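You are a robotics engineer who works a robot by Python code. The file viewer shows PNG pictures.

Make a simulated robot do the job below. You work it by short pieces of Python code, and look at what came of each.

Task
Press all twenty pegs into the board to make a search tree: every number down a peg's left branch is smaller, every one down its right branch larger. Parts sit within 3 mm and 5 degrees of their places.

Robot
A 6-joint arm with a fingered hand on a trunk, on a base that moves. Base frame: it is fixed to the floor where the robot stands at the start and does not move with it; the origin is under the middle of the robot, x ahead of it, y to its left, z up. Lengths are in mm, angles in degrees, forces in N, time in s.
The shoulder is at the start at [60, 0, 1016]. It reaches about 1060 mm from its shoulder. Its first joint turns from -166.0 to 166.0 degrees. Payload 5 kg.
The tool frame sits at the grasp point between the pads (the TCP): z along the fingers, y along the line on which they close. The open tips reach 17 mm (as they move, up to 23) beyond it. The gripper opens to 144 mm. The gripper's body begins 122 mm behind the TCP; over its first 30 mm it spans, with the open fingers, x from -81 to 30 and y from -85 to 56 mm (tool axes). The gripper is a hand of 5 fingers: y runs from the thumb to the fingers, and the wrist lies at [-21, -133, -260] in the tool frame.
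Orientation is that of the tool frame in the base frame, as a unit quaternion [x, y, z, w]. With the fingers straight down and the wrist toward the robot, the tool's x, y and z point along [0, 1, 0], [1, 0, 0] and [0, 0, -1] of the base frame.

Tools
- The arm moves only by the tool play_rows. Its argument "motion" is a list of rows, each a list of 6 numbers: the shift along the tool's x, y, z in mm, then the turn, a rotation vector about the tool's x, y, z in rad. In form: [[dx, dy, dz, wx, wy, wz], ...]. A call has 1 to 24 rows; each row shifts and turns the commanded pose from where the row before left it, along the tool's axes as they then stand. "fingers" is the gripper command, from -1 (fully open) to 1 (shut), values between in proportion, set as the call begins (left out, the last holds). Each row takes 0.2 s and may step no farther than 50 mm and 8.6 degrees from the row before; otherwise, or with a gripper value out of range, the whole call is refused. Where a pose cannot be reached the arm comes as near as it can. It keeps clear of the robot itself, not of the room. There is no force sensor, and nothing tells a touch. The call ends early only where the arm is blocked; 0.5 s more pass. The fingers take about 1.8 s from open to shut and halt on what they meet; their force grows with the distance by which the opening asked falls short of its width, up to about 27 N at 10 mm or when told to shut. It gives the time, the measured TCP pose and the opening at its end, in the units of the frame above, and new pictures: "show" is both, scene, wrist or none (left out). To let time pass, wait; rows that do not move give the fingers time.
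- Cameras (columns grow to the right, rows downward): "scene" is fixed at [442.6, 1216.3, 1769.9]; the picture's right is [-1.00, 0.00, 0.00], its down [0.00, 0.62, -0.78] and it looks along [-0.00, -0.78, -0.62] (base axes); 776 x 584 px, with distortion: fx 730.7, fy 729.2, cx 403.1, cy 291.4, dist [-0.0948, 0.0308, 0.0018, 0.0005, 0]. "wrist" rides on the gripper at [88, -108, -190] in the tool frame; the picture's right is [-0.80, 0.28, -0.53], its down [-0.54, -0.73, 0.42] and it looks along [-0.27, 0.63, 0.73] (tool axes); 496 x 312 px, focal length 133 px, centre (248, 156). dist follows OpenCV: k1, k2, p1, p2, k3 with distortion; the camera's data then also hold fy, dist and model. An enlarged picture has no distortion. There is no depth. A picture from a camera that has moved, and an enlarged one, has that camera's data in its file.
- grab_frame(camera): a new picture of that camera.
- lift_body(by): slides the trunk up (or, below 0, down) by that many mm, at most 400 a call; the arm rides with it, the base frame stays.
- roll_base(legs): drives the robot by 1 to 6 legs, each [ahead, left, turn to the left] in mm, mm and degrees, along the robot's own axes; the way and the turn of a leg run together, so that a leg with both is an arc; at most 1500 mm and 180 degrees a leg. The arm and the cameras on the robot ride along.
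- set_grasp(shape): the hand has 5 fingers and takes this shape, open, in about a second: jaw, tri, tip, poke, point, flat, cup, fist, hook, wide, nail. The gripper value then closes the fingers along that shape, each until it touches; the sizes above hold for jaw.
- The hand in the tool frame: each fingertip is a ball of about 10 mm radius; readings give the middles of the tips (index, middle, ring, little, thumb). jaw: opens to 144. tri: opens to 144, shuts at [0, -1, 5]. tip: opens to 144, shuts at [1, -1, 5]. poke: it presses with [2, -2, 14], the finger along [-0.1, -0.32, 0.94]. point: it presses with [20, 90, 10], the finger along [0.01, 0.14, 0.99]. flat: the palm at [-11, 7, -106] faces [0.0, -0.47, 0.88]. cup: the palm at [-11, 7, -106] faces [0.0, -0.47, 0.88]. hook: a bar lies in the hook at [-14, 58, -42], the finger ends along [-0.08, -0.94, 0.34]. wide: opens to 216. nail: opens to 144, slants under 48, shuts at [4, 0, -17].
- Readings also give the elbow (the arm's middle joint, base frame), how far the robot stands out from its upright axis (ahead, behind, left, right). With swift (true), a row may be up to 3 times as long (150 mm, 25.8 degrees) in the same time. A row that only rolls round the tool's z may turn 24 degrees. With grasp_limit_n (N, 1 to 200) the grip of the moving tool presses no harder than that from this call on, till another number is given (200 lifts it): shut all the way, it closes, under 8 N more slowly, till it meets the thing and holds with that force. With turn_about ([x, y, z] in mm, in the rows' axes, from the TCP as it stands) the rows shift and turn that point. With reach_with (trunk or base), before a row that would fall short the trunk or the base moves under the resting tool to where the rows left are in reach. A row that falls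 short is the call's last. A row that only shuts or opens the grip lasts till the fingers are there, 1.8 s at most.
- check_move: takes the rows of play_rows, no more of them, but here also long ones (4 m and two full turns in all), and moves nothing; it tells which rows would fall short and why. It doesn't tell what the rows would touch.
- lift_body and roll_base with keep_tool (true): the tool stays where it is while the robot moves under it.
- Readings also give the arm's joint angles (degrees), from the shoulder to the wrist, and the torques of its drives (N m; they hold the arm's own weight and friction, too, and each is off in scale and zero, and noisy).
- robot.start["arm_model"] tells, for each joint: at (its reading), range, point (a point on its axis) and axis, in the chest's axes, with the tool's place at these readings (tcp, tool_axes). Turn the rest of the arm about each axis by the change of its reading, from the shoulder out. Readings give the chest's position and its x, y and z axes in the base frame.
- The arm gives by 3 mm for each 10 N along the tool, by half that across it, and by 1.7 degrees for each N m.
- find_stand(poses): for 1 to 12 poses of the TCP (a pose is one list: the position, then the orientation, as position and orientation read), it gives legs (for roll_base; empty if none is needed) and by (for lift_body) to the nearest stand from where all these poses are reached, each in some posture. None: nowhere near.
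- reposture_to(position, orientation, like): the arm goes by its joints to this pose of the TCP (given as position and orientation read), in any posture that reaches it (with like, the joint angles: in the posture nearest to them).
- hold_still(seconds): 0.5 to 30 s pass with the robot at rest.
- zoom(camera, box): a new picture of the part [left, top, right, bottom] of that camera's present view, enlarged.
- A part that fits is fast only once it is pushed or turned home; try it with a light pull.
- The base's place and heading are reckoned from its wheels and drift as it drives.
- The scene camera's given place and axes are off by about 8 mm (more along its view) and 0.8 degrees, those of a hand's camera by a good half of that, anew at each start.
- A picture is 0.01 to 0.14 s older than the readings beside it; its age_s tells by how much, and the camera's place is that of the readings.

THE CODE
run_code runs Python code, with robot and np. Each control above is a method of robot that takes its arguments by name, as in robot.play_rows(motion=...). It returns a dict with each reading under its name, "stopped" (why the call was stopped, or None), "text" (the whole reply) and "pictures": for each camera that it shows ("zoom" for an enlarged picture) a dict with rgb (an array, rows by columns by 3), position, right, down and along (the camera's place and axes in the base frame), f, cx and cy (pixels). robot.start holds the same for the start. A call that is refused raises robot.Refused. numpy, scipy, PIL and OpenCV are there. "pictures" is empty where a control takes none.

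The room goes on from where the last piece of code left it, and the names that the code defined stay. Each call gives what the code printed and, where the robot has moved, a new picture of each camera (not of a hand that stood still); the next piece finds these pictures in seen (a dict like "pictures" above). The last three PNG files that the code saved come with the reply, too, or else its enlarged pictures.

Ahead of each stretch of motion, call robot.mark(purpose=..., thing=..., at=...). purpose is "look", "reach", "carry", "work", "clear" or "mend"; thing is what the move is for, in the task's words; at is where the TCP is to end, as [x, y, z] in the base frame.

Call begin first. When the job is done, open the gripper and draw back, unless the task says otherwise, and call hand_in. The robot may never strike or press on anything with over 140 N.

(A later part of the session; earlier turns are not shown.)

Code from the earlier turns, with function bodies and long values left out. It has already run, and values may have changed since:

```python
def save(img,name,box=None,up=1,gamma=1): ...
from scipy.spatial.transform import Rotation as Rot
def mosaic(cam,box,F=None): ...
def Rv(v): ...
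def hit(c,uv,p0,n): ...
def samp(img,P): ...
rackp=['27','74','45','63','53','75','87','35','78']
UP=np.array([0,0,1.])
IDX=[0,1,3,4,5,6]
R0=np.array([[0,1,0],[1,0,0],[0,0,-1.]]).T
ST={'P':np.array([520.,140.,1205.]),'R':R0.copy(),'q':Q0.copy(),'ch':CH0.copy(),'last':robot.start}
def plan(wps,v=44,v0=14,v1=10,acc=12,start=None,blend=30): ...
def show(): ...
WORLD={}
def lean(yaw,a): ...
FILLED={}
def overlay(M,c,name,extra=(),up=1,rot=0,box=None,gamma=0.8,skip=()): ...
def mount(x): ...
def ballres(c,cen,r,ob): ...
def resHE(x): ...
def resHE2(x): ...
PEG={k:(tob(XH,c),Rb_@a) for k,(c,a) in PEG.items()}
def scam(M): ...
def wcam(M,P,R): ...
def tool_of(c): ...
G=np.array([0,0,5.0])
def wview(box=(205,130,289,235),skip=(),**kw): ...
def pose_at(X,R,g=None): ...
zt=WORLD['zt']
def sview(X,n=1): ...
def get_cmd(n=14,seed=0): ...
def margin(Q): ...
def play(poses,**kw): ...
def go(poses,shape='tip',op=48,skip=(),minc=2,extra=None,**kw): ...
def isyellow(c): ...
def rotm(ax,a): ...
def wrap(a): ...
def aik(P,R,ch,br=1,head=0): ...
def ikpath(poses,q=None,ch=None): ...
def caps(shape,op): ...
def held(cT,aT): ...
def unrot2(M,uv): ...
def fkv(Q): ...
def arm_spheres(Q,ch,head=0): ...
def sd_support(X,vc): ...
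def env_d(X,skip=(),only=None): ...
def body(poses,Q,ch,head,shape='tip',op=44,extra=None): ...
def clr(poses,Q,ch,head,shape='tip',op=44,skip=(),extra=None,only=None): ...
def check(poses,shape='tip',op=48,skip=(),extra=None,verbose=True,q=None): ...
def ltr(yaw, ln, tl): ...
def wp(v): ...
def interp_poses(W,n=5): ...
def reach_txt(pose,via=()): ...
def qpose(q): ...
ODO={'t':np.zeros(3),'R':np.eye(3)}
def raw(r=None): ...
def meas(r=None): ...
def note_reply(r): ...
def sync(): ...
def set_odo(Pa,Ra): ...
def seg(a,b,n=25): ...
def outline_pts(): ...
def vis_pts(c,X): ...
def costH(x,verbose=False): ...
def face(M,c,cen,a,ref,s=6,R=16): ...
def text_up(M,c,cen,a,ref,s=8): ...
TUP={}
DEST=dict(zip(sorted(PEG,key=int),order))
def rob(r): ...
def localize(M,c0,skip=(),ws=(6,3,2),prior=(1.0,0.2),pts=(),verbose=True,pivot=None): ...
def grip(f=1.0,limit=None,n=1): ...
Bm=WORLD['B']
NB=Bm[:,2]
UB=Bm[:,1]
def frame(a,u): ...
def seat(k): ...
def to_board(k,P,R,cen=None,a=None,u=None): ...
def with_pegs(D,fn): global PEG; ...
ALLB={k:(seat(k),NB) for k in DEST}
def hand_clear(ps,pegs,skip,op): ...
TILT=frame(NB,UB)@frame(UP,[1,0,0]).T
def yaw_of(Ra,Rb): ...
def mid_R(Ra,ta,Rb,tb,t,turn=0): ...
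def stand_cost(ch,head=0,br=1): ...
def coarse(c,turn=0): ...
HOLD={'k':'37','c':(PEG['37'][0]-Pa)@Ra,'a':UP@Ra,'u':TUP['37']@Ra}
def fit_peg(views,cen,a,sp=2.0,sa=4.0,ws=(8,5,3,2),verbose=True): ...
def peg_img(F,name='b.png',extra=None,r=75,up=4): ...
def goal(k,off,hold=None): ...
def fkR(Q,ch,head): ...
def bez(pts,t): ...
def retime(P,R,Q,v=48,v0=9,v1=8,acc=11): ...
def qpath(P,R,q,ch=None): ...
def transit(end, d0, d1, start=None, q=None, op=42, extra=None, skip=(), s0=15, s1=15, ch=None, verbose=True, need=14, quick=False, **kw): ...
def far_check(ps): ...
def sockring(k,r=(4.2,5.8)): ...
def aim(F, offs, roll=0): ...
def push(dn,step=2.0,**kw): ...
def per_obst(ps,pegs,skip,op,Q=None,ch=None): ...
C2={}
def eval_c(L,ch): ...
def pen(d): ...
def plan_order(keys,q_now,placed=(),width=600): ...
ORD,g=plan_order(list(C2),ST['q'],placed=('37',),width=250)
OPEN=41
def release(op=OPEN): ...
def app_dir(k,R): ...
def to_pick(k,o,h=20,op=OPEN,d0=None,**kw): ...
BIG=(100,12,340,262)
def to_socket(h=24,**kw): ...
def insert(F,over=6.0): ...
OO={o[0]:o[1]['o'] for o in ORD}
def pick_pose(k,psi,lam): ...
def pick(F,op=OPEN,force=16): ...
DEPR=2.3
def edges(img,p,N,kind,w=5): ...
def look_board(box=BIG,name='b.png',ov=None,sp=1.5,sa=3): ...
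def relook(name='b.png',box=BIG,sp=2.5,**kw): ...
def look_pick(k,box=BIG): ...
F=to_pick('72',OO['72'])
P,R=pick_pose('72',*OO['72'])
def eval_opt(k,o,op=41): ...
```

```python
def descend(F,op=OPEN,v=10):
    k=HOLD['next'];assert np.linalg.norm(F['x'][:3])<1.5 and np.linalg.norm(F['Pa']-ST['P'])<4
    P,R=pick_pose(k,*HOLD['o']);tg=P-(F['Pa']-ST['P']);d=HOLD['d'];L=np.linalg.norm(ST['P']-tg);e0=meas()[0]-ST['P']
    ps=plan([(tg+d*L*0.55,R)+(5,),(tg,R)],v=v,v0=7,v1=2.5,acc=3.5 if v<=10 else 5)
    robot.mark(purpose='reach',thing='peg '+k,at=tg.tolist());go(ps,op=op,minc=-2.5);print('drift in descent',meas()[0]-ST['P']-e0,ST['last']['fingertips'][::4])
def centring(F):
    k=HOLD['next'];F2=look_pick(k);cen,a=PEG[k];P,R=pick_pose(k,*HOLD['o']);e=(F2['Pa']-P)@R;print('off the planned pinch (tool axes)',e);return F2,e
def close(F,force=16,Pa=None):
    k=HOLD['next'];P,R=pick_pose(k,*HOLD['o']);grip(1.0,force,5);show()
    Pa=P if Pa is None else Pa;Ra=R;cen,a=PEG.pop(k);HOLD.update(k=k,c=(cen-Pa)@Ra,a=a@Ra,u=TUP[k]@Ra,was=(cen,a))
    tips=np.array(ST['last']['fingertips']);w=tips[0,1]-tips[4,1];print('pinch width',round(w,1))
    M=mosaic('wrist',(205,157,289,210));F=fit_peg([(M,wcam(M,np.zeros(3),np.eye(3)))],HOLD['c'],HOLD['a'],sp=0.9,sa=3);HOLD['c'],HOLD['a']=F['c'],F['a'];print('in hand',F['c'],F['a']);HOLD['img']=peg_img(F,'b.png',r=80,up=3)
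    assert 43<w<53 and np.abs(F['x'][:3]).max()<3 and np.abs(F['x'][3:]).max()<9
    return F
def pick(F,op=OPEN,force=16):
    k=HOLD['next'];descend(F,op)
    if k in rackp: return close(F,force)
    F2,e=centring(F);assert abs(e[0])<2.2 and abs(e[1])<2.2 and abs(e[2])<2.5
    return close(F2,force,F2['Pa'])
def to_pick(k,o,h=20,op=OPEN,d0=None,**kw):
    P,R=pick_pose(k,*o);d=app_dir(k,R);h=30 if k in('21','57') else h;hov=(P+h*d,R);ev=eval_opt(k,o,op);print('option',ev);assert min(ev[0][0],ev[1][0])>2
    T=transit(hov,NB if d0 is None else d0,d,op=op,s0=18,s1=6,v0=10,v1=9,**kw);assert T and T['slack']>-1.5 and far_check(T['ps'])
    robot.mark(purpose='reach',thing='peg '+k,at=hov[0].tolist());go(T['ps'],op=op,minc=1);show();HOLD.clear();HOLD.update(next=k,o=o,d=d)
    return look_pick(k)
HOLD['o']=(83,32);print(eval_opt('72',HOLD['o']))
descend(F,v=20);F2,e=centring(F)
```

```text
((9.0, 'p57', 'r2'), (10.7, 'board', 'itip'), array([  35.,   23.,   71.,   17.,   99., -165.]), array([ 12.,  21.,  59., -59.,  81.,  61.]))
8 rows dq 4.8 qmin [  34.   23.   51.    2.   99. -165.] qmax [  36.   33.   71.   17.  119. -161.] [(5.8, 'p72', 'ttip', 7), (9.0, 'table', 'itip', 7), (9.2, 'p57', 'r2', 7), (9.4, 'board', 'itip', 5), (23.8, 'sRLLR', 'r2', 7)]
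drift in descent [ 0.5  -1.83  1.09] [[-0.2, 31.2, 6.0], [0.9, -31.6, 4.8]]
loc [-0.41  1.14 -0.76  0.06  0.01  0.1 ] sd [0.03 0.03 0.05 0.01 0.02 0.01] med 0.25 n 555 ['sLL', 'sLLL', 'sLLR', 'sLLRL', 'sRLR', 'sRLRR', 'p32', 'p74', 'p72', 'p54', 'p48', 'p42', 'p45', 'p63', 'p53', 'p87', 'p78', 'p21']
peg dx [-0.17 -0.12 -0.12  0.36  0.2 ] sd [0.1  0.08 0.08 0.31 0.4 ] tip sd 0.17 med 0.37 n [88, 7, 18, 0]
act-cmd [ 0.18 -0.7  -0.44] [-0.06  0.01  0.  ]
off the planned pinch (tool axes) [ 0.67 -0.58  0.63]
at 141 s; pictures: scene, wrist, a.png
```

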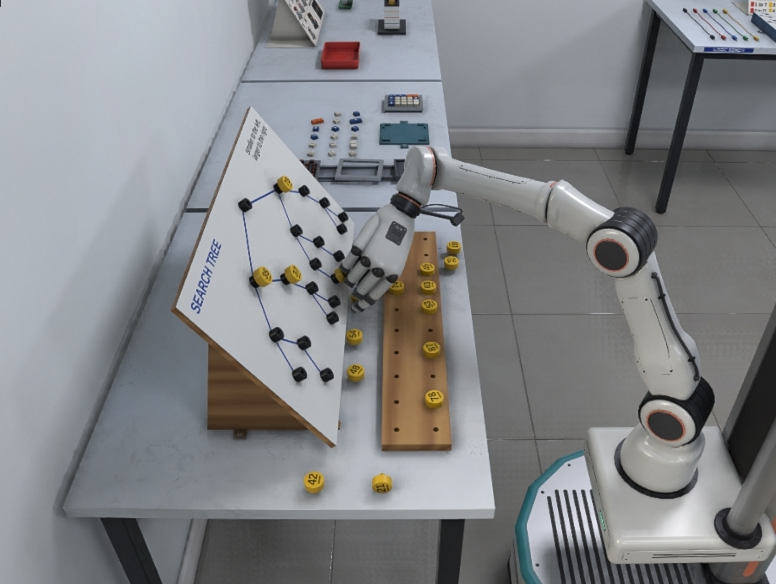

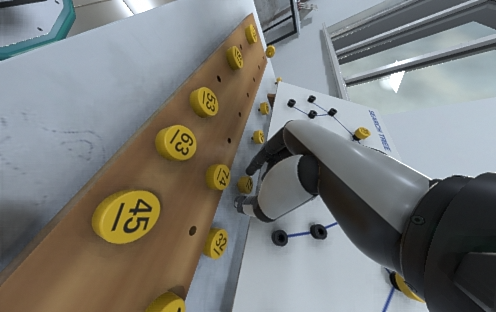

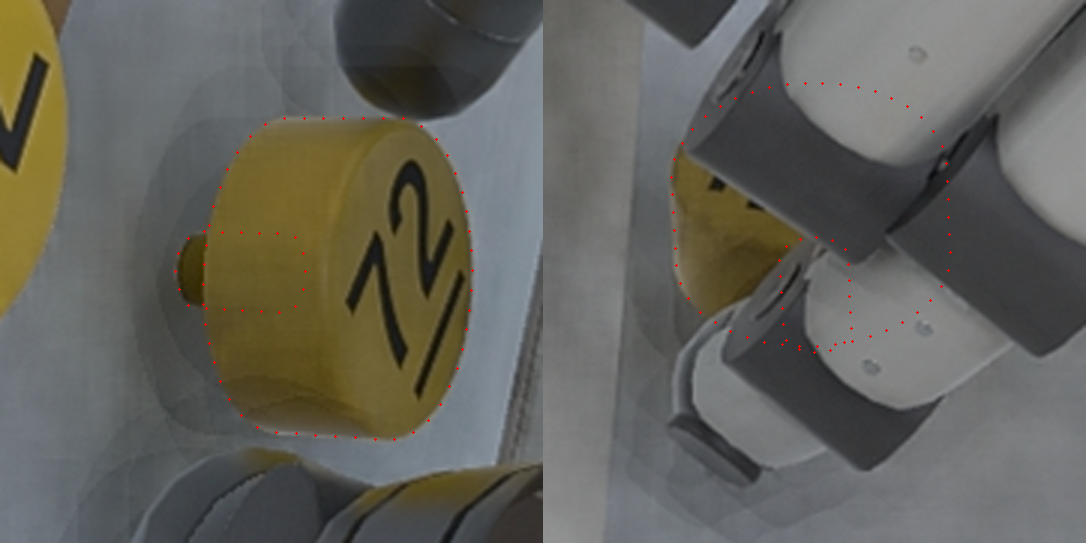

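```python
F=close(F2,16,F2['Pa'])
F=to_socket()
```

```text
t 142.7 cmd [536.17  53.07 823.29] meas-cmd [ 0.49 -1.74  0.51] rot [-0.12  0.01 -0.1 ] open 23.5 q [35.6, 23.0, 0.0, 71.1, 17.1, 98.9, -165.0] ch [-143.9, 262.1, 735.4]
 tips [[0.9, 22.3, 6.8], [-12.6, -3.7, -81.9], [-36.0, -8.2, -92.4], [-51.8, -8.4, -99.9], [-0.2, -25.2, 3.6]]
pinch width 47.5
peg dx [ 0.17 -0.59  0.48  0.35  0.5 ] sd [0.26 0.39 0.63 0.4  0.48] tip sd 0.78 med 0.21 n [69, 4]
in hand [-3.71  0.05 -0.22] [-0.54  0.01 -0.84]
transit 26 rows slack 1.0 mode 1 95 [90, 0, 110] margin 7 q6min 40 end q [ 13.  18.  61. -60.  82.  60.] clr [-0. 18. 18. 41. 64. 77. 83. 78. 63. 37. 14.]
26 rows dq 14.7 qmin [  13.   -1.   61.  -60.   40. -165.] qmax [ 38.  23.  84.  34. 101.  60.] [(5.2, 'table', 'held', 0), (6.4, 'board', 'held', 0), (11.8, 'sRLR', 'held', 25), (12.4, 'p57', 'held', 3), (26.7, 'sRLLR', 'held', 2)]
t 149.4 cmd [583.94  10.19 954.93] meas-cmd [-0.89 -1.18 -1.43] rot [ 0.   -0.01  0.1 ] open 23.5 q [12.9, 17.9, 0.0, 61.8, -59.8, 81.3, 60.2] ch [-143.8, 262.4, 735.4]
 tips [[-0.1, 21.1, 6.3], [-11.9, -4.1, -84.5], [-35.0, -7.5, -93.0], [-51.8, -8.4, -99.9], [-0.2, -25.2, 3.6]]
loc [ 0.84  0.54  0.64 -0.09 -0.12 -0.02] sd [0.04 0.06 0.08 0.03 0.02 0.02] med 0.21 n 389 ['sRL', 'sRLL', 'sRLR', 'sRR', 'sRRR', 'sRRRR', 'p74', 'p83', 'p24', 'p45', 'p63', 'p57', 'p75']
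peg dx [ 0.1   0.31  0.04 -0.12 -0.53] sd [0.04 0.16 0.17 0.25 0.32] tip sd 0.22 med 0.16 n [64, 12, 34, 18]
tip vs socket mouth [ 0.15 -0.5  11.53] top vs seat [ 0.39 -0.61 23.53] tilt [ 0.54 -0.25] act-cmd [ 0.64 -0.69 -0.4 ] in hand [-3.58 -0.19 -0.23] [-0.54  0.02 -0.84]
text angle -0.7667342580282916
at 149 s; pictures: scene, wrist, b.png, c.png
```

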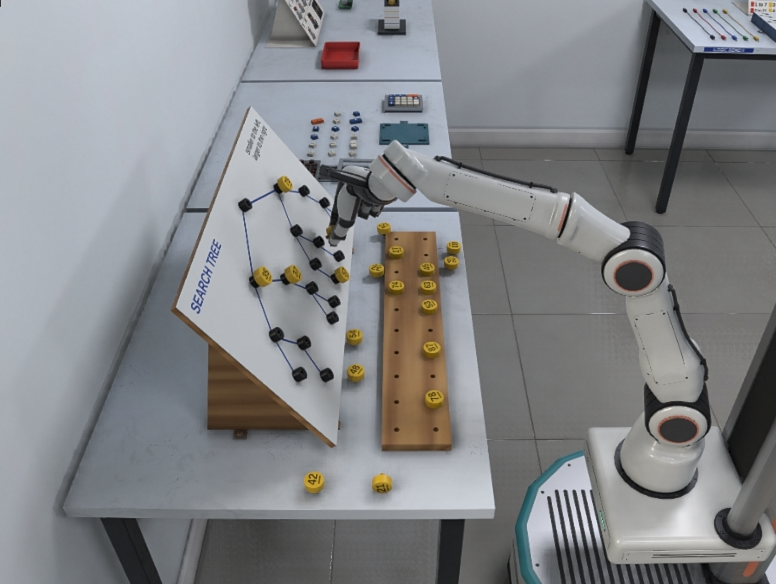

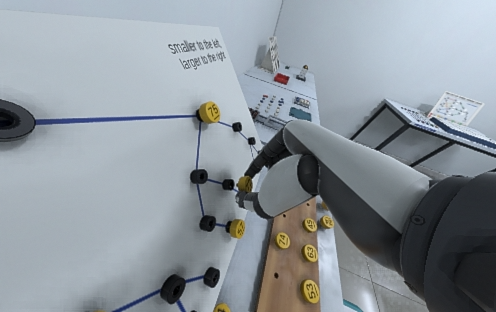

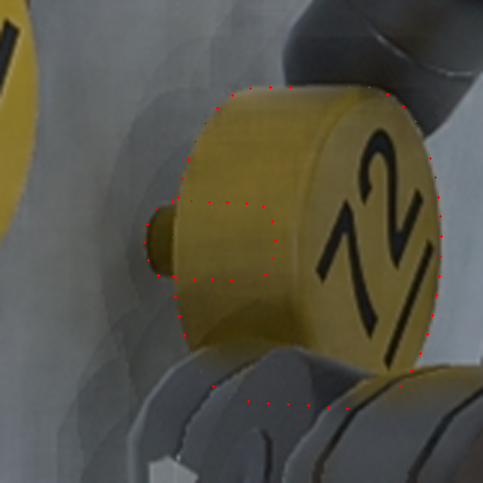

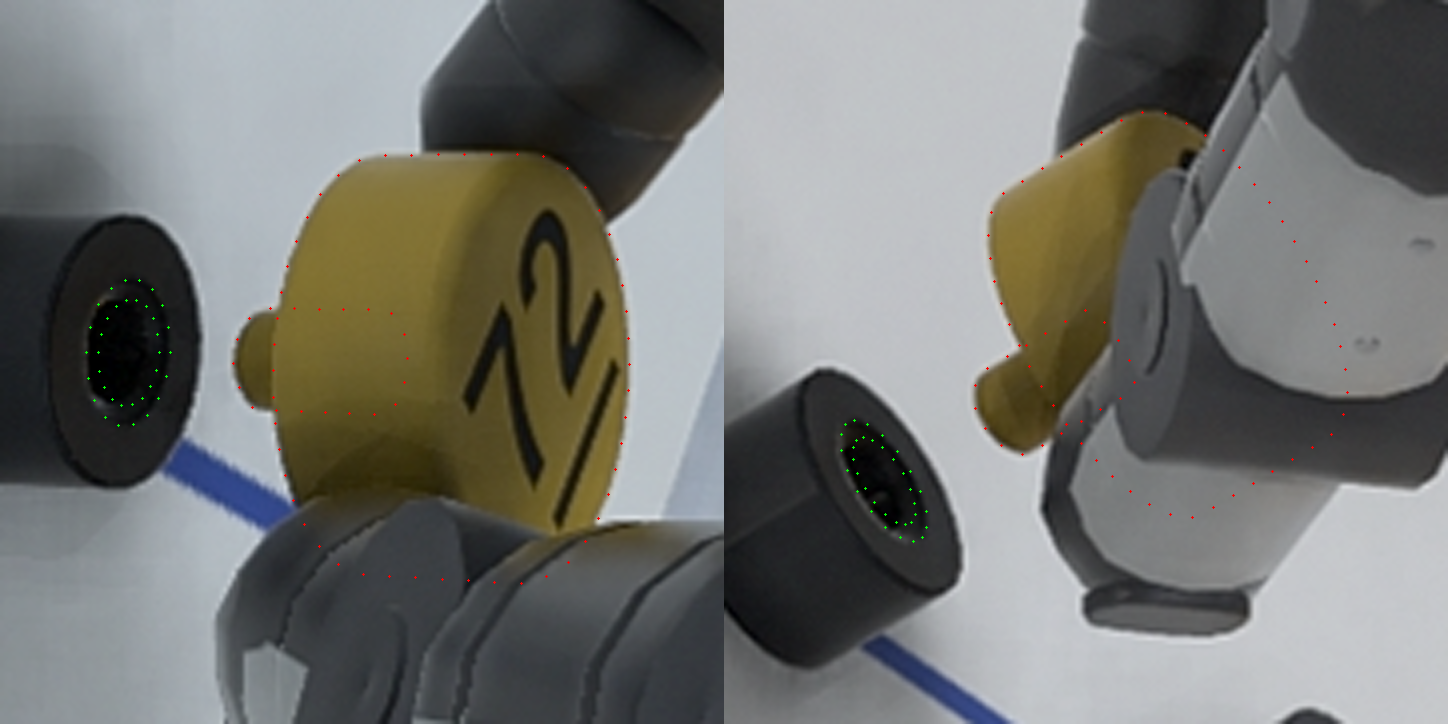

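```python
ok,F2=insert(F);assert ok
def build(keys,placed):
    REST={k:PEG[k] for k in keys};C={}
    for k in keys:
        opts=[(p,l) for p in(-8,-4,0,4,8) for l in(50,55,60,65,70,75)] if k in('21','57') else [(p,l) for p in range(-180,180,5) for l in((-20,-15,-10,-5,0,5,10,20,30,40) if k in('48','54','42') else (-20,-10,0,10,20,30))]
        pk=[pick_pose(k,*o) for o in opts];pb=[to_board(k,*p) for p in pk]
        A=per_obst(pk,REST,('p'+k,),41);A2=per_obst(pk,ALLB,('p'+k,),41);B1=per_obst([(p-1*NB,R) for p,R in pb],ALLB,('p'+k,'s'+DEST[k]),41);B2=per_obst(pb,REST,('p'+k,'s'+DEST[k]),41);L=[]
        for i,o in enumerate(opts):
            fix=min(min(v[i] for j,v in A.items() if j[0]!='p'),min(v[i] for j,v in B1.items() if j[0]!='p'))
            if fix<3: continue
            rem={j[1:]:min(v[i],B2[j][i]) for j,v in A.items() if j[0]=='p' and min(v[i],B2[j][i])<9};pla={j[1:]:min(v[i],A2[j][i]) for j,v in B1.items() if j[0]=='p' and min(v[i],A2[j][i])<9}
            if any(pla.get(j,99)<3 for j in placed): continue
            y=yaw_of(pk[i][1],TILT.T@pb[i][1])
            for turn in ([0] if abs(y)<140 else [0,-int(np.sign(y))]):
                c=dict(k=k,o=o,pk=pk[i],pb=pb[i],fix=fix,rem=rem,pla=pla,bow=k in('21','57'),turn=turn,rho=yaw_of(R0,TILT.T@pb[i][1]));c['path']=coarse(c,turn);L.append(c)
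        C[k]=L
    return C
def replan(extra_placed=()):
    global C2,ORD,OO
    placed=tuple(FILLED.values())+tuple(extra_placed);keys=[k for k in DEST if k not in placed];C2=build(keys,placed)
    print({k:int((eval_c(L,ST['ch'])[0]<50).sum()) for k,L in C2.items()})
    ORD,g=plan_order(keys,ST['q'],placed=placed,width=250);print(g);done=set(placed);OO={o[0]:o[1]['o'] for o in ORD}
    for k,c,cst,qa,qb in ORD:
        print(k,DEST[k],c['o'],'rho',round(c['rho']),'fix',round(c['fix'],1),{j:round(float(v),1) for j,v in c['rem'].items() if j not in done},{j:round(float(v),1) for j,v in c['pla'].items() if j in done},qa[IDX].round(),qb[IDX].round());done.add(k)
replan(('72',))
```

```text
14 rows dq 1.5 qmin [ 12.  19.  58. -62.  82.  61.] qmax [ 12.  22.  61. -61.  82.  61.] [(5.8, 'board', 'ttip', 9), (18.8, 'sRLL', 'tmid', 9), (33.4, 'sRL', 'tmid', 9), (39.8, 'p57', 'ttip', 6), (44.9, 'sRLLR', 'ttip', 9)]
t 152.4 cmd [602.59  10.84 942.61] meas-cmd [ 1.25 -0.43 -2.11] rot [ 0.12 -0.27  0.18] open 24.0 q [12.1, 20.9, 0.0, 59.7, -61.0, 80.8, 61.6] ch [-143.5, 262.3, 735.4]
 tips [[-0.8, 21.5, 6.1], [-12.0, -2.3, -83.7], [-36.5, -5.8, -93.6], [-52.1, -7.3, -99.8], [-0.4, -24.1, 3.5]]
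loc [-0.01 -0.05  0.69 -0.11  0.01 -0.07] sd [0.04 0.06 0.08 0.04 0.02 0.02] med 0.25 n 320 ['sRL', 'sRLL', 'sRLRR', 'sRR', 'sRRR', 'sRRRL', 'p74', 'p45', 'p63', 'p57', 'p75']
peg dx [-0.06 -0.16  0.28  1.01 -0.11] sd [0.05 0.23 0.23 0.34 0.36] tip sd 0.31 med 0.19 n [72, 0, 40, 1]
tip vs socket mouth [ -0.06   0.13 -12.03] top vs seat [ 0.02  0.52 -0.04] tilt [0.19 0.88] act-cmd [ 0.5  -0.45 -1.83] in hand [-3.46  0.02 -0.55] [-0.52  0.02 -0.85]
72 SEATED
{'21': 5, '24': 36, '27': 82, '32': 92, '42': 5, '45': 163, '48': 4, '53': 125, '54': 3, '63': 184, '74': 138, '78': 120, '83': 74, '87': 150, '92': 31}
89.83202099300603
92 RRRR (-100, -10) rho -137 fix 12.9 {} {} [ 33.  37.  43. -58.  97.  40.] [ 33.  17.  77. -28.  53. 114.]
45 LRR (-115, 0) rho -133 fix 13.3 {} {} [ 20.  15.  76. -74. 112.  58.] [  1.  10.  75. -51.  82. 125.]
63 RL (-115, 0) rho -119 fix 13.3 {} {} [ 13.  12.  81. -75. 117.  62.] [ 11.  16.  62. -49.  75. 106.]
74 RLRR (-105, 0) rho -109 fix 13.3 {} {} [ 12.  19.  71. -74. 112.  56.] [ 20.   2.  97. -46.  43. 115.]
54 RLL (-90, -10) rho -93 fix 5.1 {} {'72': 7.8} [ -3.  17.  76. -68.  98.  71.] [  7.  -2. 105. -80.  37. 147.]
48 LRRR (-90, 0) rho -65 fix 3.7 {} {} [-12.  27.  62. -79. 122.  57.] [   5.   -8.  120. -109.   33.  151.]
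87 RRR (-95, 0) rho -118 fix 13.3 {} {} [ -9.   3.  92. -75. 117.  65.] [ 31.  21.  64. -31.  59.  92.]
27 LLRL (-100, 0) rho -111 fix 13.3 {} {} [ 24.  25.  63. -67. 100.  47.] [-23.   4.  95. -74.  81. 142.]
53 0 (-65, 0) rho -91 fix 13.3 {} {} [ 11.  -8. 103. -54.  77.  41.] [  2.  28.  38. -61.  76.  87.]
42 LRRL (-10, 30) rho -7 fix 10.7 {} {} [-34.  42.  42. -78. 104.   0.] [  -5.   -6.  125. -144.   52.  113.]
21 LLL (4, 50) rho -5 fix 9.4 {} {} [-45.  27.  71. -89. 104.  -2.] [  10.    6.  113.  112.   65. -128.]
83 RRRL (5, 0) rho -174 fix 8.5 {} {} [ 57.  11.  83.  10.  83. -94.] [ 35.  34.  43. -25. 105. 107.]
24 LL (-45, 0) rho -143 fix 8.5 {} {} [ 41.  -7. 103. -18.  55.  -8.] [-17.  31.  36. -67. 117. 123.]
78 RR (-85, 0) rho -109 fix 13.3 {} {} [-24.   4.  90. -77. 121.  66.] [ 26.  22.  57. -36.  61.  89.]
32 LLR (-85, 0) rho -157 fix 10.8 {} {} [ 19.  22.  68. -61.  90.  44.] [-11.  17.  61. -49. 102. 142.]
at 152 s; pictures: scene, wrist, b.png
```

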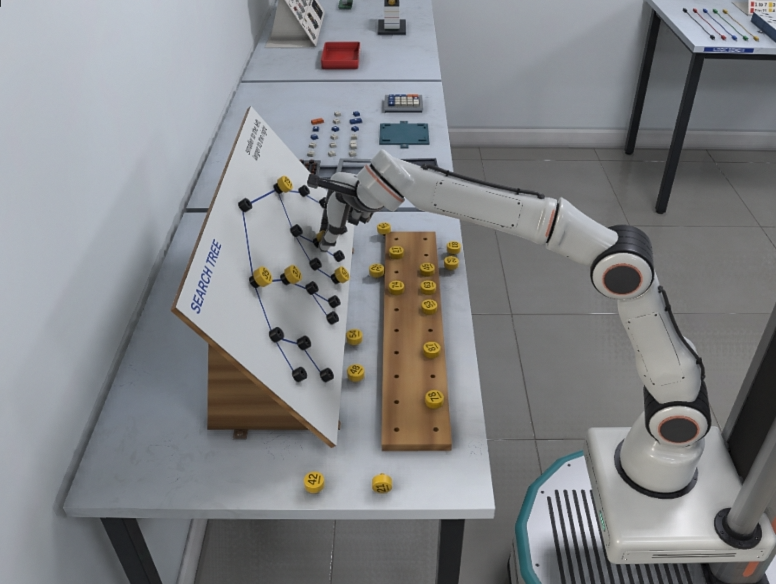

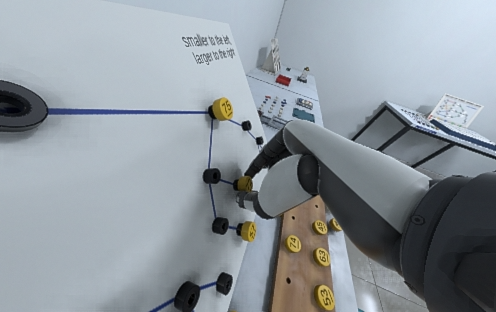

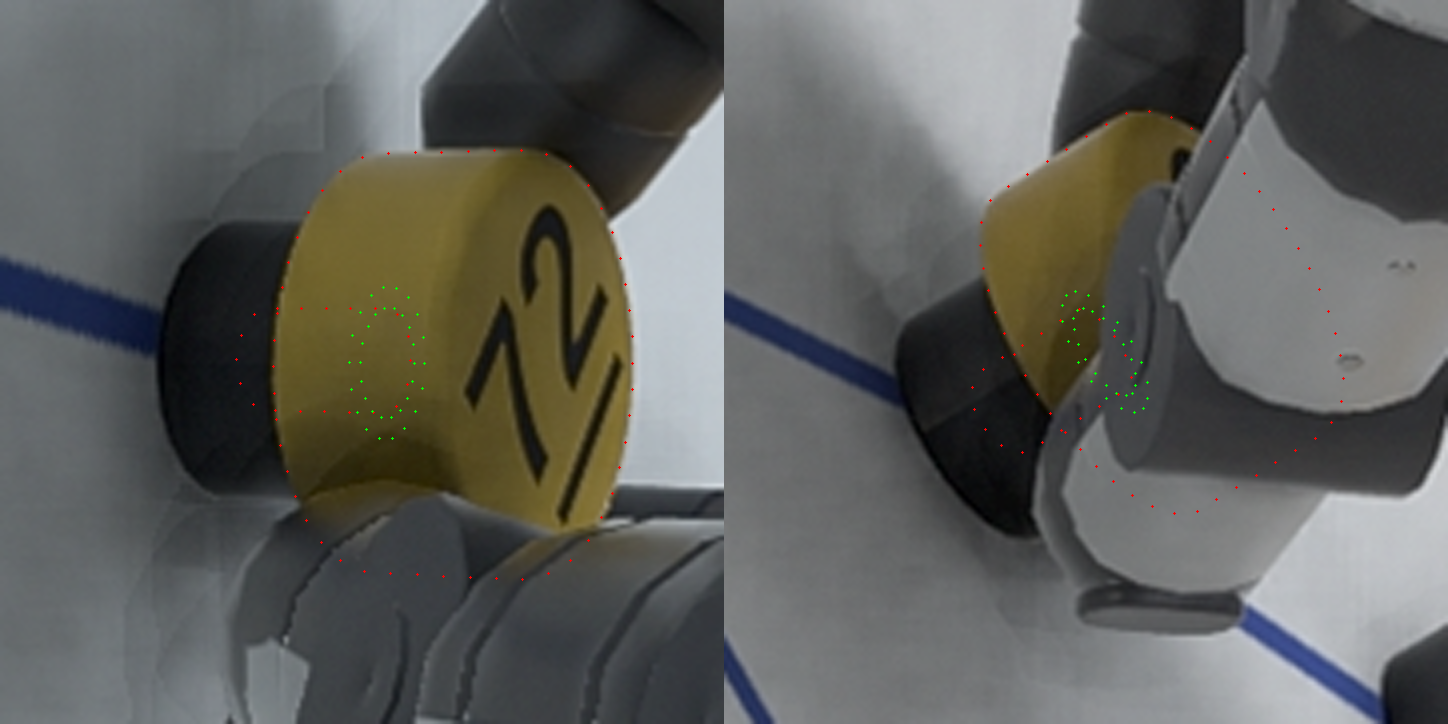

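```python
DEP={'92':7.0}
def pick_pose(k,psi,lam):
    cen,a=PEG[k]
    if k in('21','57'):
        R=Rv(np.radians(psi)*a)@lean(np.degrees(np.arctan2(a[1],a[0]))-90,lam);return pose_at(cen-6.0*a,R,G)
    R=Rot.align_vectors([a],[UP])[0].as_matrix()@lean(psi,lam);dep=DEPR if k in rackp else DEP.get(k,6.0)
    return pose_at(cen-dep*a,R,G)
Ms,csx=sview(PEG['92'][0]);Fq=fit_peg([(Ms,csx)],*PEG['92'],sp=1,sa=2)
for ps in(-135,-125,-115,-105,25,35,45,55):
    for l in(-20,-10,0,15,30):
        ev=eval_opt('92',(ps,l));pk=pick_pose('92',ps,l);rk=[t for t in clr([pk],None,None,0,op=41) if t[1]=='rack'][0][0]
        if ev[2][2]>15 and ev[3][2]>15 and min(ev[0][0],ev[1][0])>3: print((ps,l),rk,*ev)
```

```text
peg dx [-0.02 -0.31 -0.11  0.59  0.17] sd [0.07 0.82 0.55 0.45 0.33] tip sd 0.89 med 0.2 n [97, 4]
(-135, -20) 17.3 (31.1, 'board', 'tmid') (10.0, 'board', 'itip') [ 28.  48.  28. -82. 124.  61.] [ 31.  28.  55. -33.  84. 134.]
(-125, -20) 14.1 (37.5, 'board', 'tmid') (10.0, 'board', 'itip') [ 30.  38.  44. -70. 106.  66.] [ 31.  23.  66. -34.  71. 135.]
(-115, -20) 9.9 (43.4, 'board', 'ttip') (10.0, 'board', 'itip') [ 31.  32.  54. -61.  93.  64.] [ 30.  18.  75. -35.  59. 136.]
(-115, -10) 10.0 (40.7, 'board', 'tmid') (9.9, 'board', 'itip') [ 31.  48.  25. -73. 118.  40.] [ 33.  23.  65. -28.  70. 116.]
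(-105, -20) 5.6 (41.2, 'p27', 'tmid') (9.2, 'p27', 'l3') [ 33.  28.  60. -52.  82.  59.] [ 30.  15.  82. -38.  47. 137.]
(-105, -10) 5.7 (45.0, 'p27', 'tmid') (9.9, 'board', 'itip') [ 32.  40.  40. -62. 103.  42.] [ 33.  19.  73. -28.  58. 115.]
(25, 15) 7.4 (21.2, 'board', 'idip') (9.7, 'board', 'itip') [  49.   47.   28.    0.  103. -106.] [  45.   15.  100.  118.   42. -145.]
(25, 30) 7.2 (22.4, 'board', 'idip') (9.7, 'board', 'itip') [  47.   27.   62.   12.   72. -109.] [ 38.  11. 105. 155.  32. 179.]
(35, 30) 11.6 (28.0, 'board', 'idip') (8.9, 'p63', 'cam') [  50.   31.   56.   14.   82. -122.] [ 41.  13. 105. 140.  42. 179.]
at 152 s; pictures: 812_zoom.png
```

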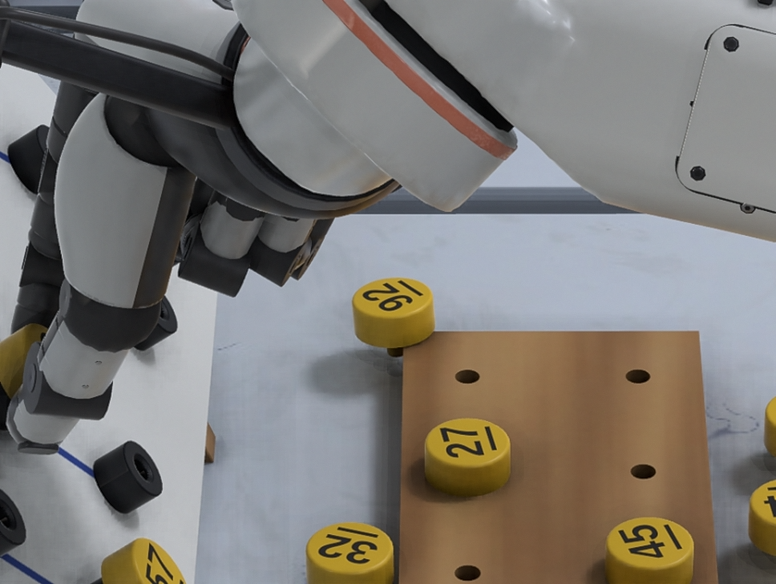

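```python
DEP['92']=8.0
release();F=to_pick('92',(-125,-20),h=24)
descend(F);F2,e=centring(F)
```

```text
option ((37.1, 'board', 'tmid'), (9.0, 'board', 'itip'), array([ 29.,  38.,  44., -70., 106.,  66.]), array([ 30.,  23.,  66., -34.,  71., 135.]))
transit 10 rows slack 1.2 mode 0 25 [0, 0, 0] margin 32 q6min 82 end q [ 30.  41.  36. -72. 112.  60.] clr [ 6. 12. 15. 20. 35. 51. 40. 40. 31. 21. 14.]
10 rows dq 5.7 qmin [ 12.  19.  34. -73.  82.  58.] qmax [ 30.  42.  60. -61. 113.  61.] [(6.8, 'p72', 'ttip', 0), (12.9, 'p92', 'itip', 9), (18.1, 'sRLR', 'ttip', 0), (22.4, 'board', 'ttip', 0), (25.7, 'sRLL', 'ttip', 0)]
t 156.5 cmd [ 492.82 -198.38  851.65] meas-cmd [ 0.63 -0.66 -0.95] rot [ 0.11 -0.17 -0.08] open 43.7 q [29.8, 41.1, 0.0, 36.5, -72.0, 111.2, 60.4] ch [-143.7, 261.9, 735.4]
 tips [[0.1, 31.9, 5.1], [-11.9, -5.0, -66.8], [-35.9, -10.4, -79.8], [-50.5, -12.3, -86.7], [0.5, -32.2, 4.1]]
loc [ 0.9   0.74 -0.3   0.01  0.02 -0.02] sd [0.04 0.04 0.18 0.05 0.06 0.02] med 0.25 n 200 ['sRRR', 'sRRRR', 'p92', 'p27', 'p83', 'p24']
peg dx [ 0.03 -0.13 -0.01  0.38  0.24] sd [0.05 0.07 0.08 0.42 0.31] tip sd 0.14 med 0.13 n [76, 2, 82, 4]
act-cmd [ 1.53  0.07 -1.25] [ 0.12 -0.15 -0.09]
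4 rows dq 3.1 qmin [ 30.  38.  39. -71. 106.  62.] qmax [ 30.  40.  45. -69. 110.  66.] [(5.0, 'p92', 'ttip', 3), (12.7, 'rack', 'ttip', 3), (13.1, 'table', 'itip', 3), (39.1, 'board', 'tmid', 3), (42.3, 'sRRRR', 'tmid', 0)]
drift in descent [-0.59 -0.53  0.24] [[0.1, 31.9, 5.1], [0.5, -32.2, 4.1]]
loc [ 0.59  1.11  0.22  0.04  0.06 -0.11] sd [0.07 0.05 0.17 0.05 0.07 0.03] med 0.34 n 142 ['sRRR', 'sRRRR', 'p92', 'p27', 'p83']
peg dx [ 0.05 -0.15 -0.03  0.97  0.39] sd [0.05 0.06 0.09 0.52 0.35] tip sd 0.18 med 0.23 n [91, 2, 61, 3]
act-cmd [ 0.64 -0.08 -0.49] [ 0.13 -0.1  -0.08]
off the planned pinch (tool axes) [-0.42  0.61 -0.92]
at 158 s; pictures: scene, wrist, a.png
```

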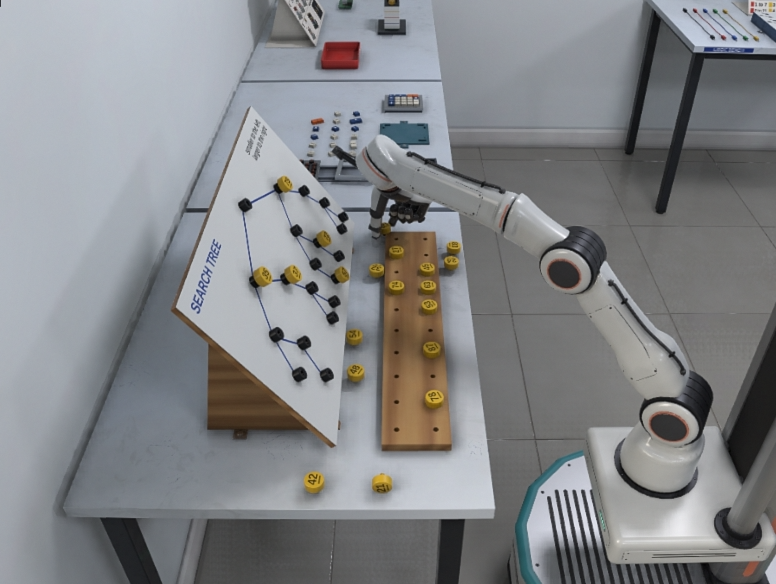

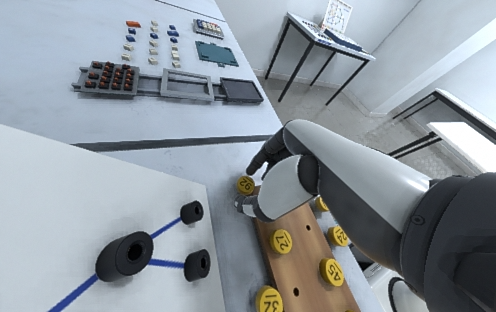

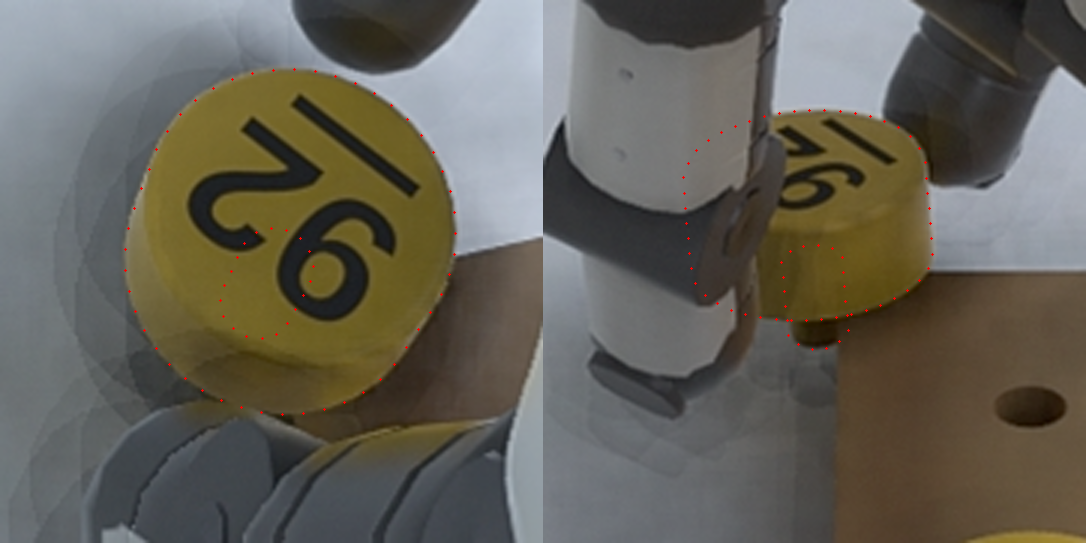

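```python
def to_socket(h=24,**kw):
    k=HOLD['k'];ex=held(HOLD['c'],HOLD['a']);hov=goal(k,h);R=ST['R']
    d0=HOLD['d'] if k not in rackp else HOLD['was'][1]
    if k=='32': d0=np.array([0.12,0,1])/np.hypot(0.12,1)
    T=transit(hov,d0,NB,op=28,extra=ex,s0=20,s1=6,v0=6,v1=9,acc=10,**kw);assert T and T['slack']>-1.5 and far_check(T['ps'])
    robot.mark(purpose='carry',thing='peg '+k,at=hov[0].tolist());go(T['ps'],op=28,extra=ex,minc=-50 if k in rackp else -3);show()
    F=look_board(BIG,'c.png',sp=1.0,sa=2.5);HOLD['c'],HOLD['a']=(F['c']-F['Pa'])@F['Ra'],F['a']@F['Ra']
    M,c=F['views'][0] if (F['views'][0][1][0]-F['c'])@F['a']>110 else F['views'][1]
    u=text_up(M,c,F['c'],F['a'],UB);F['roll']=float(np.degrees(np.arctan2(-u@Bm[:,0],u@UB)));print('text angle',F['roll']);return F
F=close(F2,16,F2['Pa'])
F=to_socket()
```

```text
t 161.4 cmd [ 490.11 -196.46  829.  ] meas-cmd [ 0.15 -1.19 -0.6 ] rot [ 0.11 -0.17 -0.08] open 0.1 q [29.8, 38.0, 0.0, 44.8, -69.1, 105.4, 66.2] ch [-143.7, 261.9, 735.4]
 tips [[3.7, 7.3, 6.4], [-12.5, -4.6, -80.7], [-35.4, -7.7, -90.9], [-51.7, -8.5, -98.7], [0.0, -8.2, 4.2]]
pinch width 15.5
peg dx [0. 0. 0. 0. 0.] sd [0.9 0.9 0.9 3.  3. ] tip sd 1.38 med 9 n [0, 0]
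in hand [ 3.15 -0.61 -1.6 ] [ 0.34  0.   -0.94]
Traceback (most recent call last):
  File "code94", line 10, in <module>
    F=close(F2,16,F2['Pa'])
  File "code89", line 13, in close
    assert 43<w<53 and np.abs(F['x'][:3]).max()<3 and np.abs(F['x'][3:]).max()<9
           ^^^^^^^^^^^^^^^^^^^^^^^^^^^^^^^^^^^^^^^^^^^^^^^^^^^^^^^^^^^^^^^^^^^^^
AssertionError
at 161 s; pictures: scene, wrist, b.png
```

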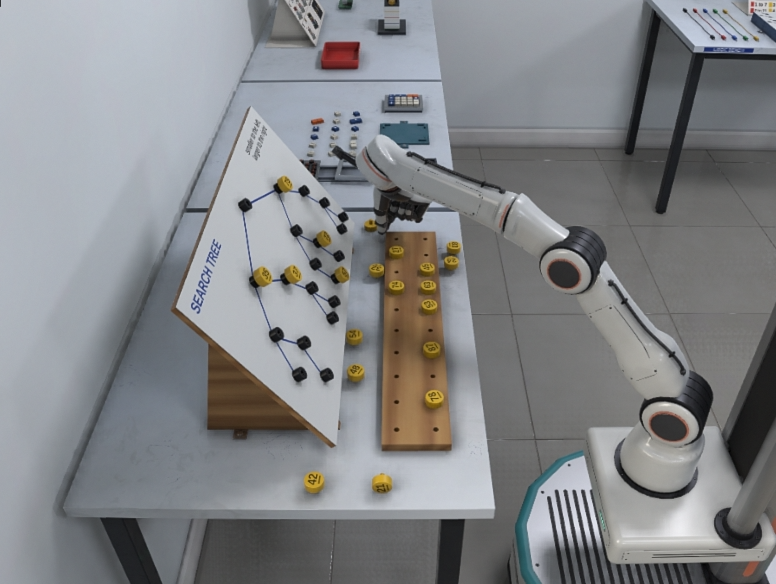

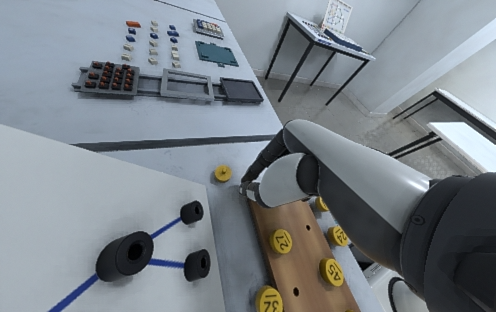

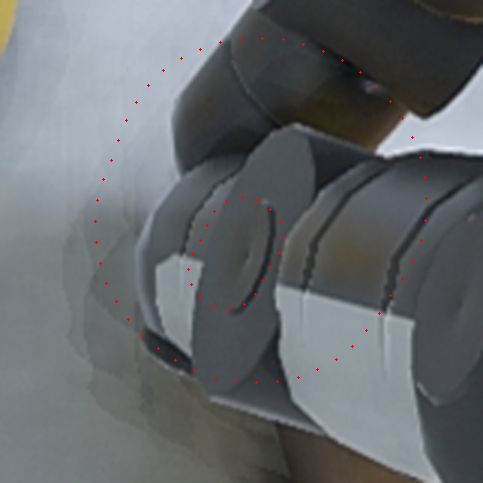

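```python
HOLD.clear()
M=mosaic('wrist',BIG);c,OB=localize(M,wcam(M,*meas()),ws=(12,6,3,2),prior=(1.5,0.2));Pa,Ra=tool_of(c)
Wf=robot.grab_frame(camera='wrist')['pictures']['wrist'];X=hit(wcam(Wf,Pa,Ra),(223,173),[0,0,zt+10],UP);print(X)
Ms,csx=sview(X);Fq=fit_peg([(M,c),(Ms,csx)],np.r_[X[:2],zt],-UP,sp=5,sa=2,ws=(14,8,4,2));print(Fq['c'],Fq['a']);peg_img(Fq,'a.png',r=110,up=3);PEG['92']=(np.r_[Fq['c'][:2],zt],-UP)
save(Ms['rgb'],'b.png')
```

```text
loc [ 0.53  1.12  0.39 -0.03  0.05 -0.01] sd [0.07 0.05 0.19 0.07 0.07 0.04] med 0.29 n 109 ['sRRR', 'sRRRR', 'p27', 'p83']
[ 524.58 -232.82  809.53]
peg dx [-0.19  0.67 -0.32  0.02  0.26] sd [0.05 0.08 0.09 0.43 0.38] tip sd 0.16 med 0.18 n [78, 0, 79, 11]
[ 524.39 -232.12  799.2 ] [-0.  0. -1.]
at 161 s; pictures: a.png, b.png
```

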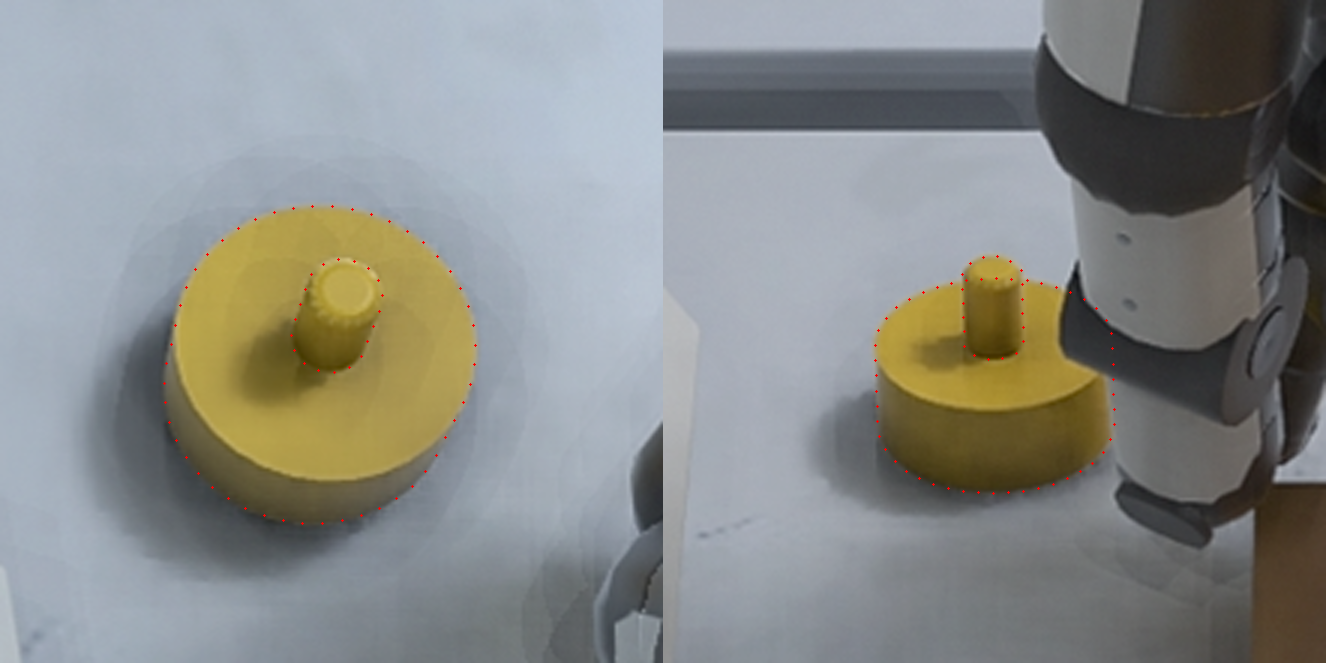

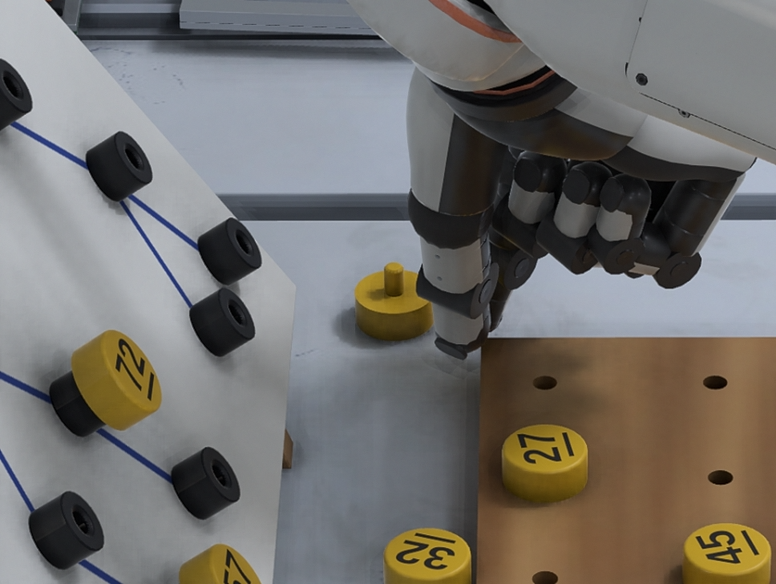

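```python
p92=PEG['92'][0]+[0,0,11.2];oth={j:v for j,v in PEG.items() if j!='92'}
for yaw in(-30,-15,0,15,30,45,60,75):
    for ln in(50,55):
        ps=pose_at(p92,lean(yaw,ln),G);q=aik(*ps,ST['ch'],1,ST['head'])
        print(yaw,ln,q[0,IDX].round(),[t[:3] for t in with_pegs(oth,lambda:clr([ps],q,ST['ch'],ST['head'],op=44)) if not(t[1]=='table' and t[2] in('itip','ttip'))][:3])
ro,Rr=WORLD['rack'];print([ (ro+Rr@[33,(i-4.5)*63,0]).round() for i in range(5,10)])
for X in([448,300],[448,245],[448,365]):
  for yaw in(-20,0,20):
    Xr=np.r_[X,ro[2]+16];out=[]
    for ln in(-36,58):
        ps=pose_at(Xr,lean(yaw,ln),G);q=aik(*ps,ST['ch'],1,ST['head']);out+=[q[0,IDX].round(),[t[:3] for t in with_pegs(oth,lambda:clr([ps],q,ST['ch'],ST['head'],op=42)) if not(t[1]=='rack' and t[2] in('itip','ttip'))][:1]]
    print(X,yaw,*out)
```

```text
-30 50 [ 26.  34.  62. -73.  62.  -7.] [(-24.9, 'board', 'palm'), (-9.1, 'sRRRL', 'palm'), (-8.7, 'sRRRR', 'palm')]
-30 55 [ 24.  35.  64. -79.  63.  -4.] [(-25.8, 'board', 'palm'), (-20.7, 'sRRRL', 'palm'), (-15.8, 'suppR', 'palm')]
-15 50 [ 29.  25.  76. -62.  41. -11.] [(-19.1, 'board', 'iprox'), (-13.3, 'sRRRL', 'palm'), (-9.6, 'sRRRR', 'm3')]
-15 55 [ 28.  25.  79. -72.  41.  -3.] [(-21.9, 'board', 'palm'), (-21.6, 'sRRRL', 'palm'), (-14.3, 'sRRRR', 'm3')]
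0 50 [ 34.  20.  83. -35.  24. -36.] [(-17.8, 'board', 'iprox'), (-11.0, 'sRRRR', 'm3'), (-8.3, 'sRRRL', 'palm')]
0 55 [ 33.  19.  87. -53.  20. -19.] [(-17.5, 'board', 'iprox'), (-13.3, 'sRRRL', 'palm'), (-12.6, 'sRRRR', 'm3')]
15 50 [ 40.  18.  86.  21.  22. -99.] [(-12.5, 'board', 'idip'), (2.4, 'sRRRR', 'm3'), (10.8, 'rack', 'tmid')]
15 55 [  39.   17.   90.   27.   14. -104.] [(-12.1, 'board', 'idip'), (4.9, 'sRRRR', 'm3'), (5.8, 'p24', 'cam')]
30 50 [  46.   20.   83.   43.   39. -138.] [(-0.5, 'board', 'idip'), (17.4, 'sRRRR', 'm3'), (21.7, 'rack', 'tmid')]
30 55 [  46.   18.   88.   54.   33. -149.] [(1.3, 'board', 'idip'), (8.7, 'p83', 'cam'), (11.4, 'p24', 'cam')]
45 50 [  51.   26.   75.   43.   60. -158.] [(9.5, 'board', 'idip'), (27.0, 'rack', 'iprox'), (28.0, 'sRRRR', 'r2')]
45 55 [  52.   23.   81.   51.   55. -166.] [(10.7, 'board', 'idip'), (20.5, 'p27', 'iprox'), (20.6, 'rack', 'iprox')]
60 50 [  55.   35.   62.   36.   82. -171.] [(15.9, 'rack', 'iprox'), (19.6, 'board', 'itip'), (32.7, 'p27', 'iprox')]
60 55 [  56.   32.   68.   43.   78. -179.] [(10.6, 'rack', 'iprox'), (20.0, 'board', 'itip'), (25.3, 'p27', 'iprox')]
75 50 [ 57.  49.  38.  25. 107. 177.] [(6.4, 'rack', 'idip'), (26.0, 'board', 'itip'), (43.3, 'p27', 'iprox')]
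75 55 [ 58.  45.  47.  31. 102. 171.] [(2.2, 'rack', 'idip'), (25.9, 'board', 'itip'), (40.1, 'p27', 'iprox')]
[array([460., 153., 817.]), array([459., 216., 817.]), array([458., 279., 817.]), array([458., 342., 817.]), array([457., 405., 817.])]
[448, 300] -20 [ 15. -15. 118.  28.  47. -17.] [(12.7, 'p78', 'ttip')] [ -30.   17.   88. -100.  111.    2.] [(2.2, 'p78', 'tmid')]
[448, 300] 0 [ 21.  -5. 108.  32.  68. -48.] [(20.8, 'p78', 'ttip')] [-31.   3. 106. -94.  87.   8.] [(1.4, 'p78', 'tmid')]
[448, 300] 20 [ 22.   7.  94.  25.  89. -68.] [(24.0, 'table', 'itip')] [-29. -11. 120. -89.  62.  10.] [(7.5, 'p78', 'tmid')]
[448, 245] -20 [ 23. -12. 115.  31.  53. -28.] [(17.4, 'p87', 'ttip')] [-25.  13.  94. -98. 104.   4.] [(13.1, 'p48', 'idip')]
[448, 245] 0 [ 27.  -1. 104.  30.  74. -54.] [(7.6, 'p87', 'ttip')] [-25.  -1. 110. -93.  80.   9.] [(11.7, 'p87', 'ttip')]
[448, 245] 20 [ 27.  11.  90.  22.  95. -74.] [(3.0, 'p87', 'ttip')] [-21. -14. 123. -87.  54.   9.] [(4.6, 'p87', 'ttip')]
[448, 365] -20 [  5. -17. 119.  21.  40.  -1.] [(13.4, 'p78', 'ttip')] [ -35.   23.   80. -103.  119.   -2.] [(18.1, 'p78', 'ttip')]
[448, 365] 0 [ 12.  -8. 111.  32.  60. -38.] [(4.8, 'p78', 'ttip')] [-38.   9.  99. -96.  95.   6.] [(8.0, 'p78', 'ttip')]
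[448, 365] 20 [ 14.   4.  98.  28.  81. -61.] [(1.6, 'p78', 'ttip')] [-37.  -5. 114. -91.  71.  10.] [(1.6, 'p78', 'ttip')]
at 161 s; pictures: none, as the robot has not moved
```

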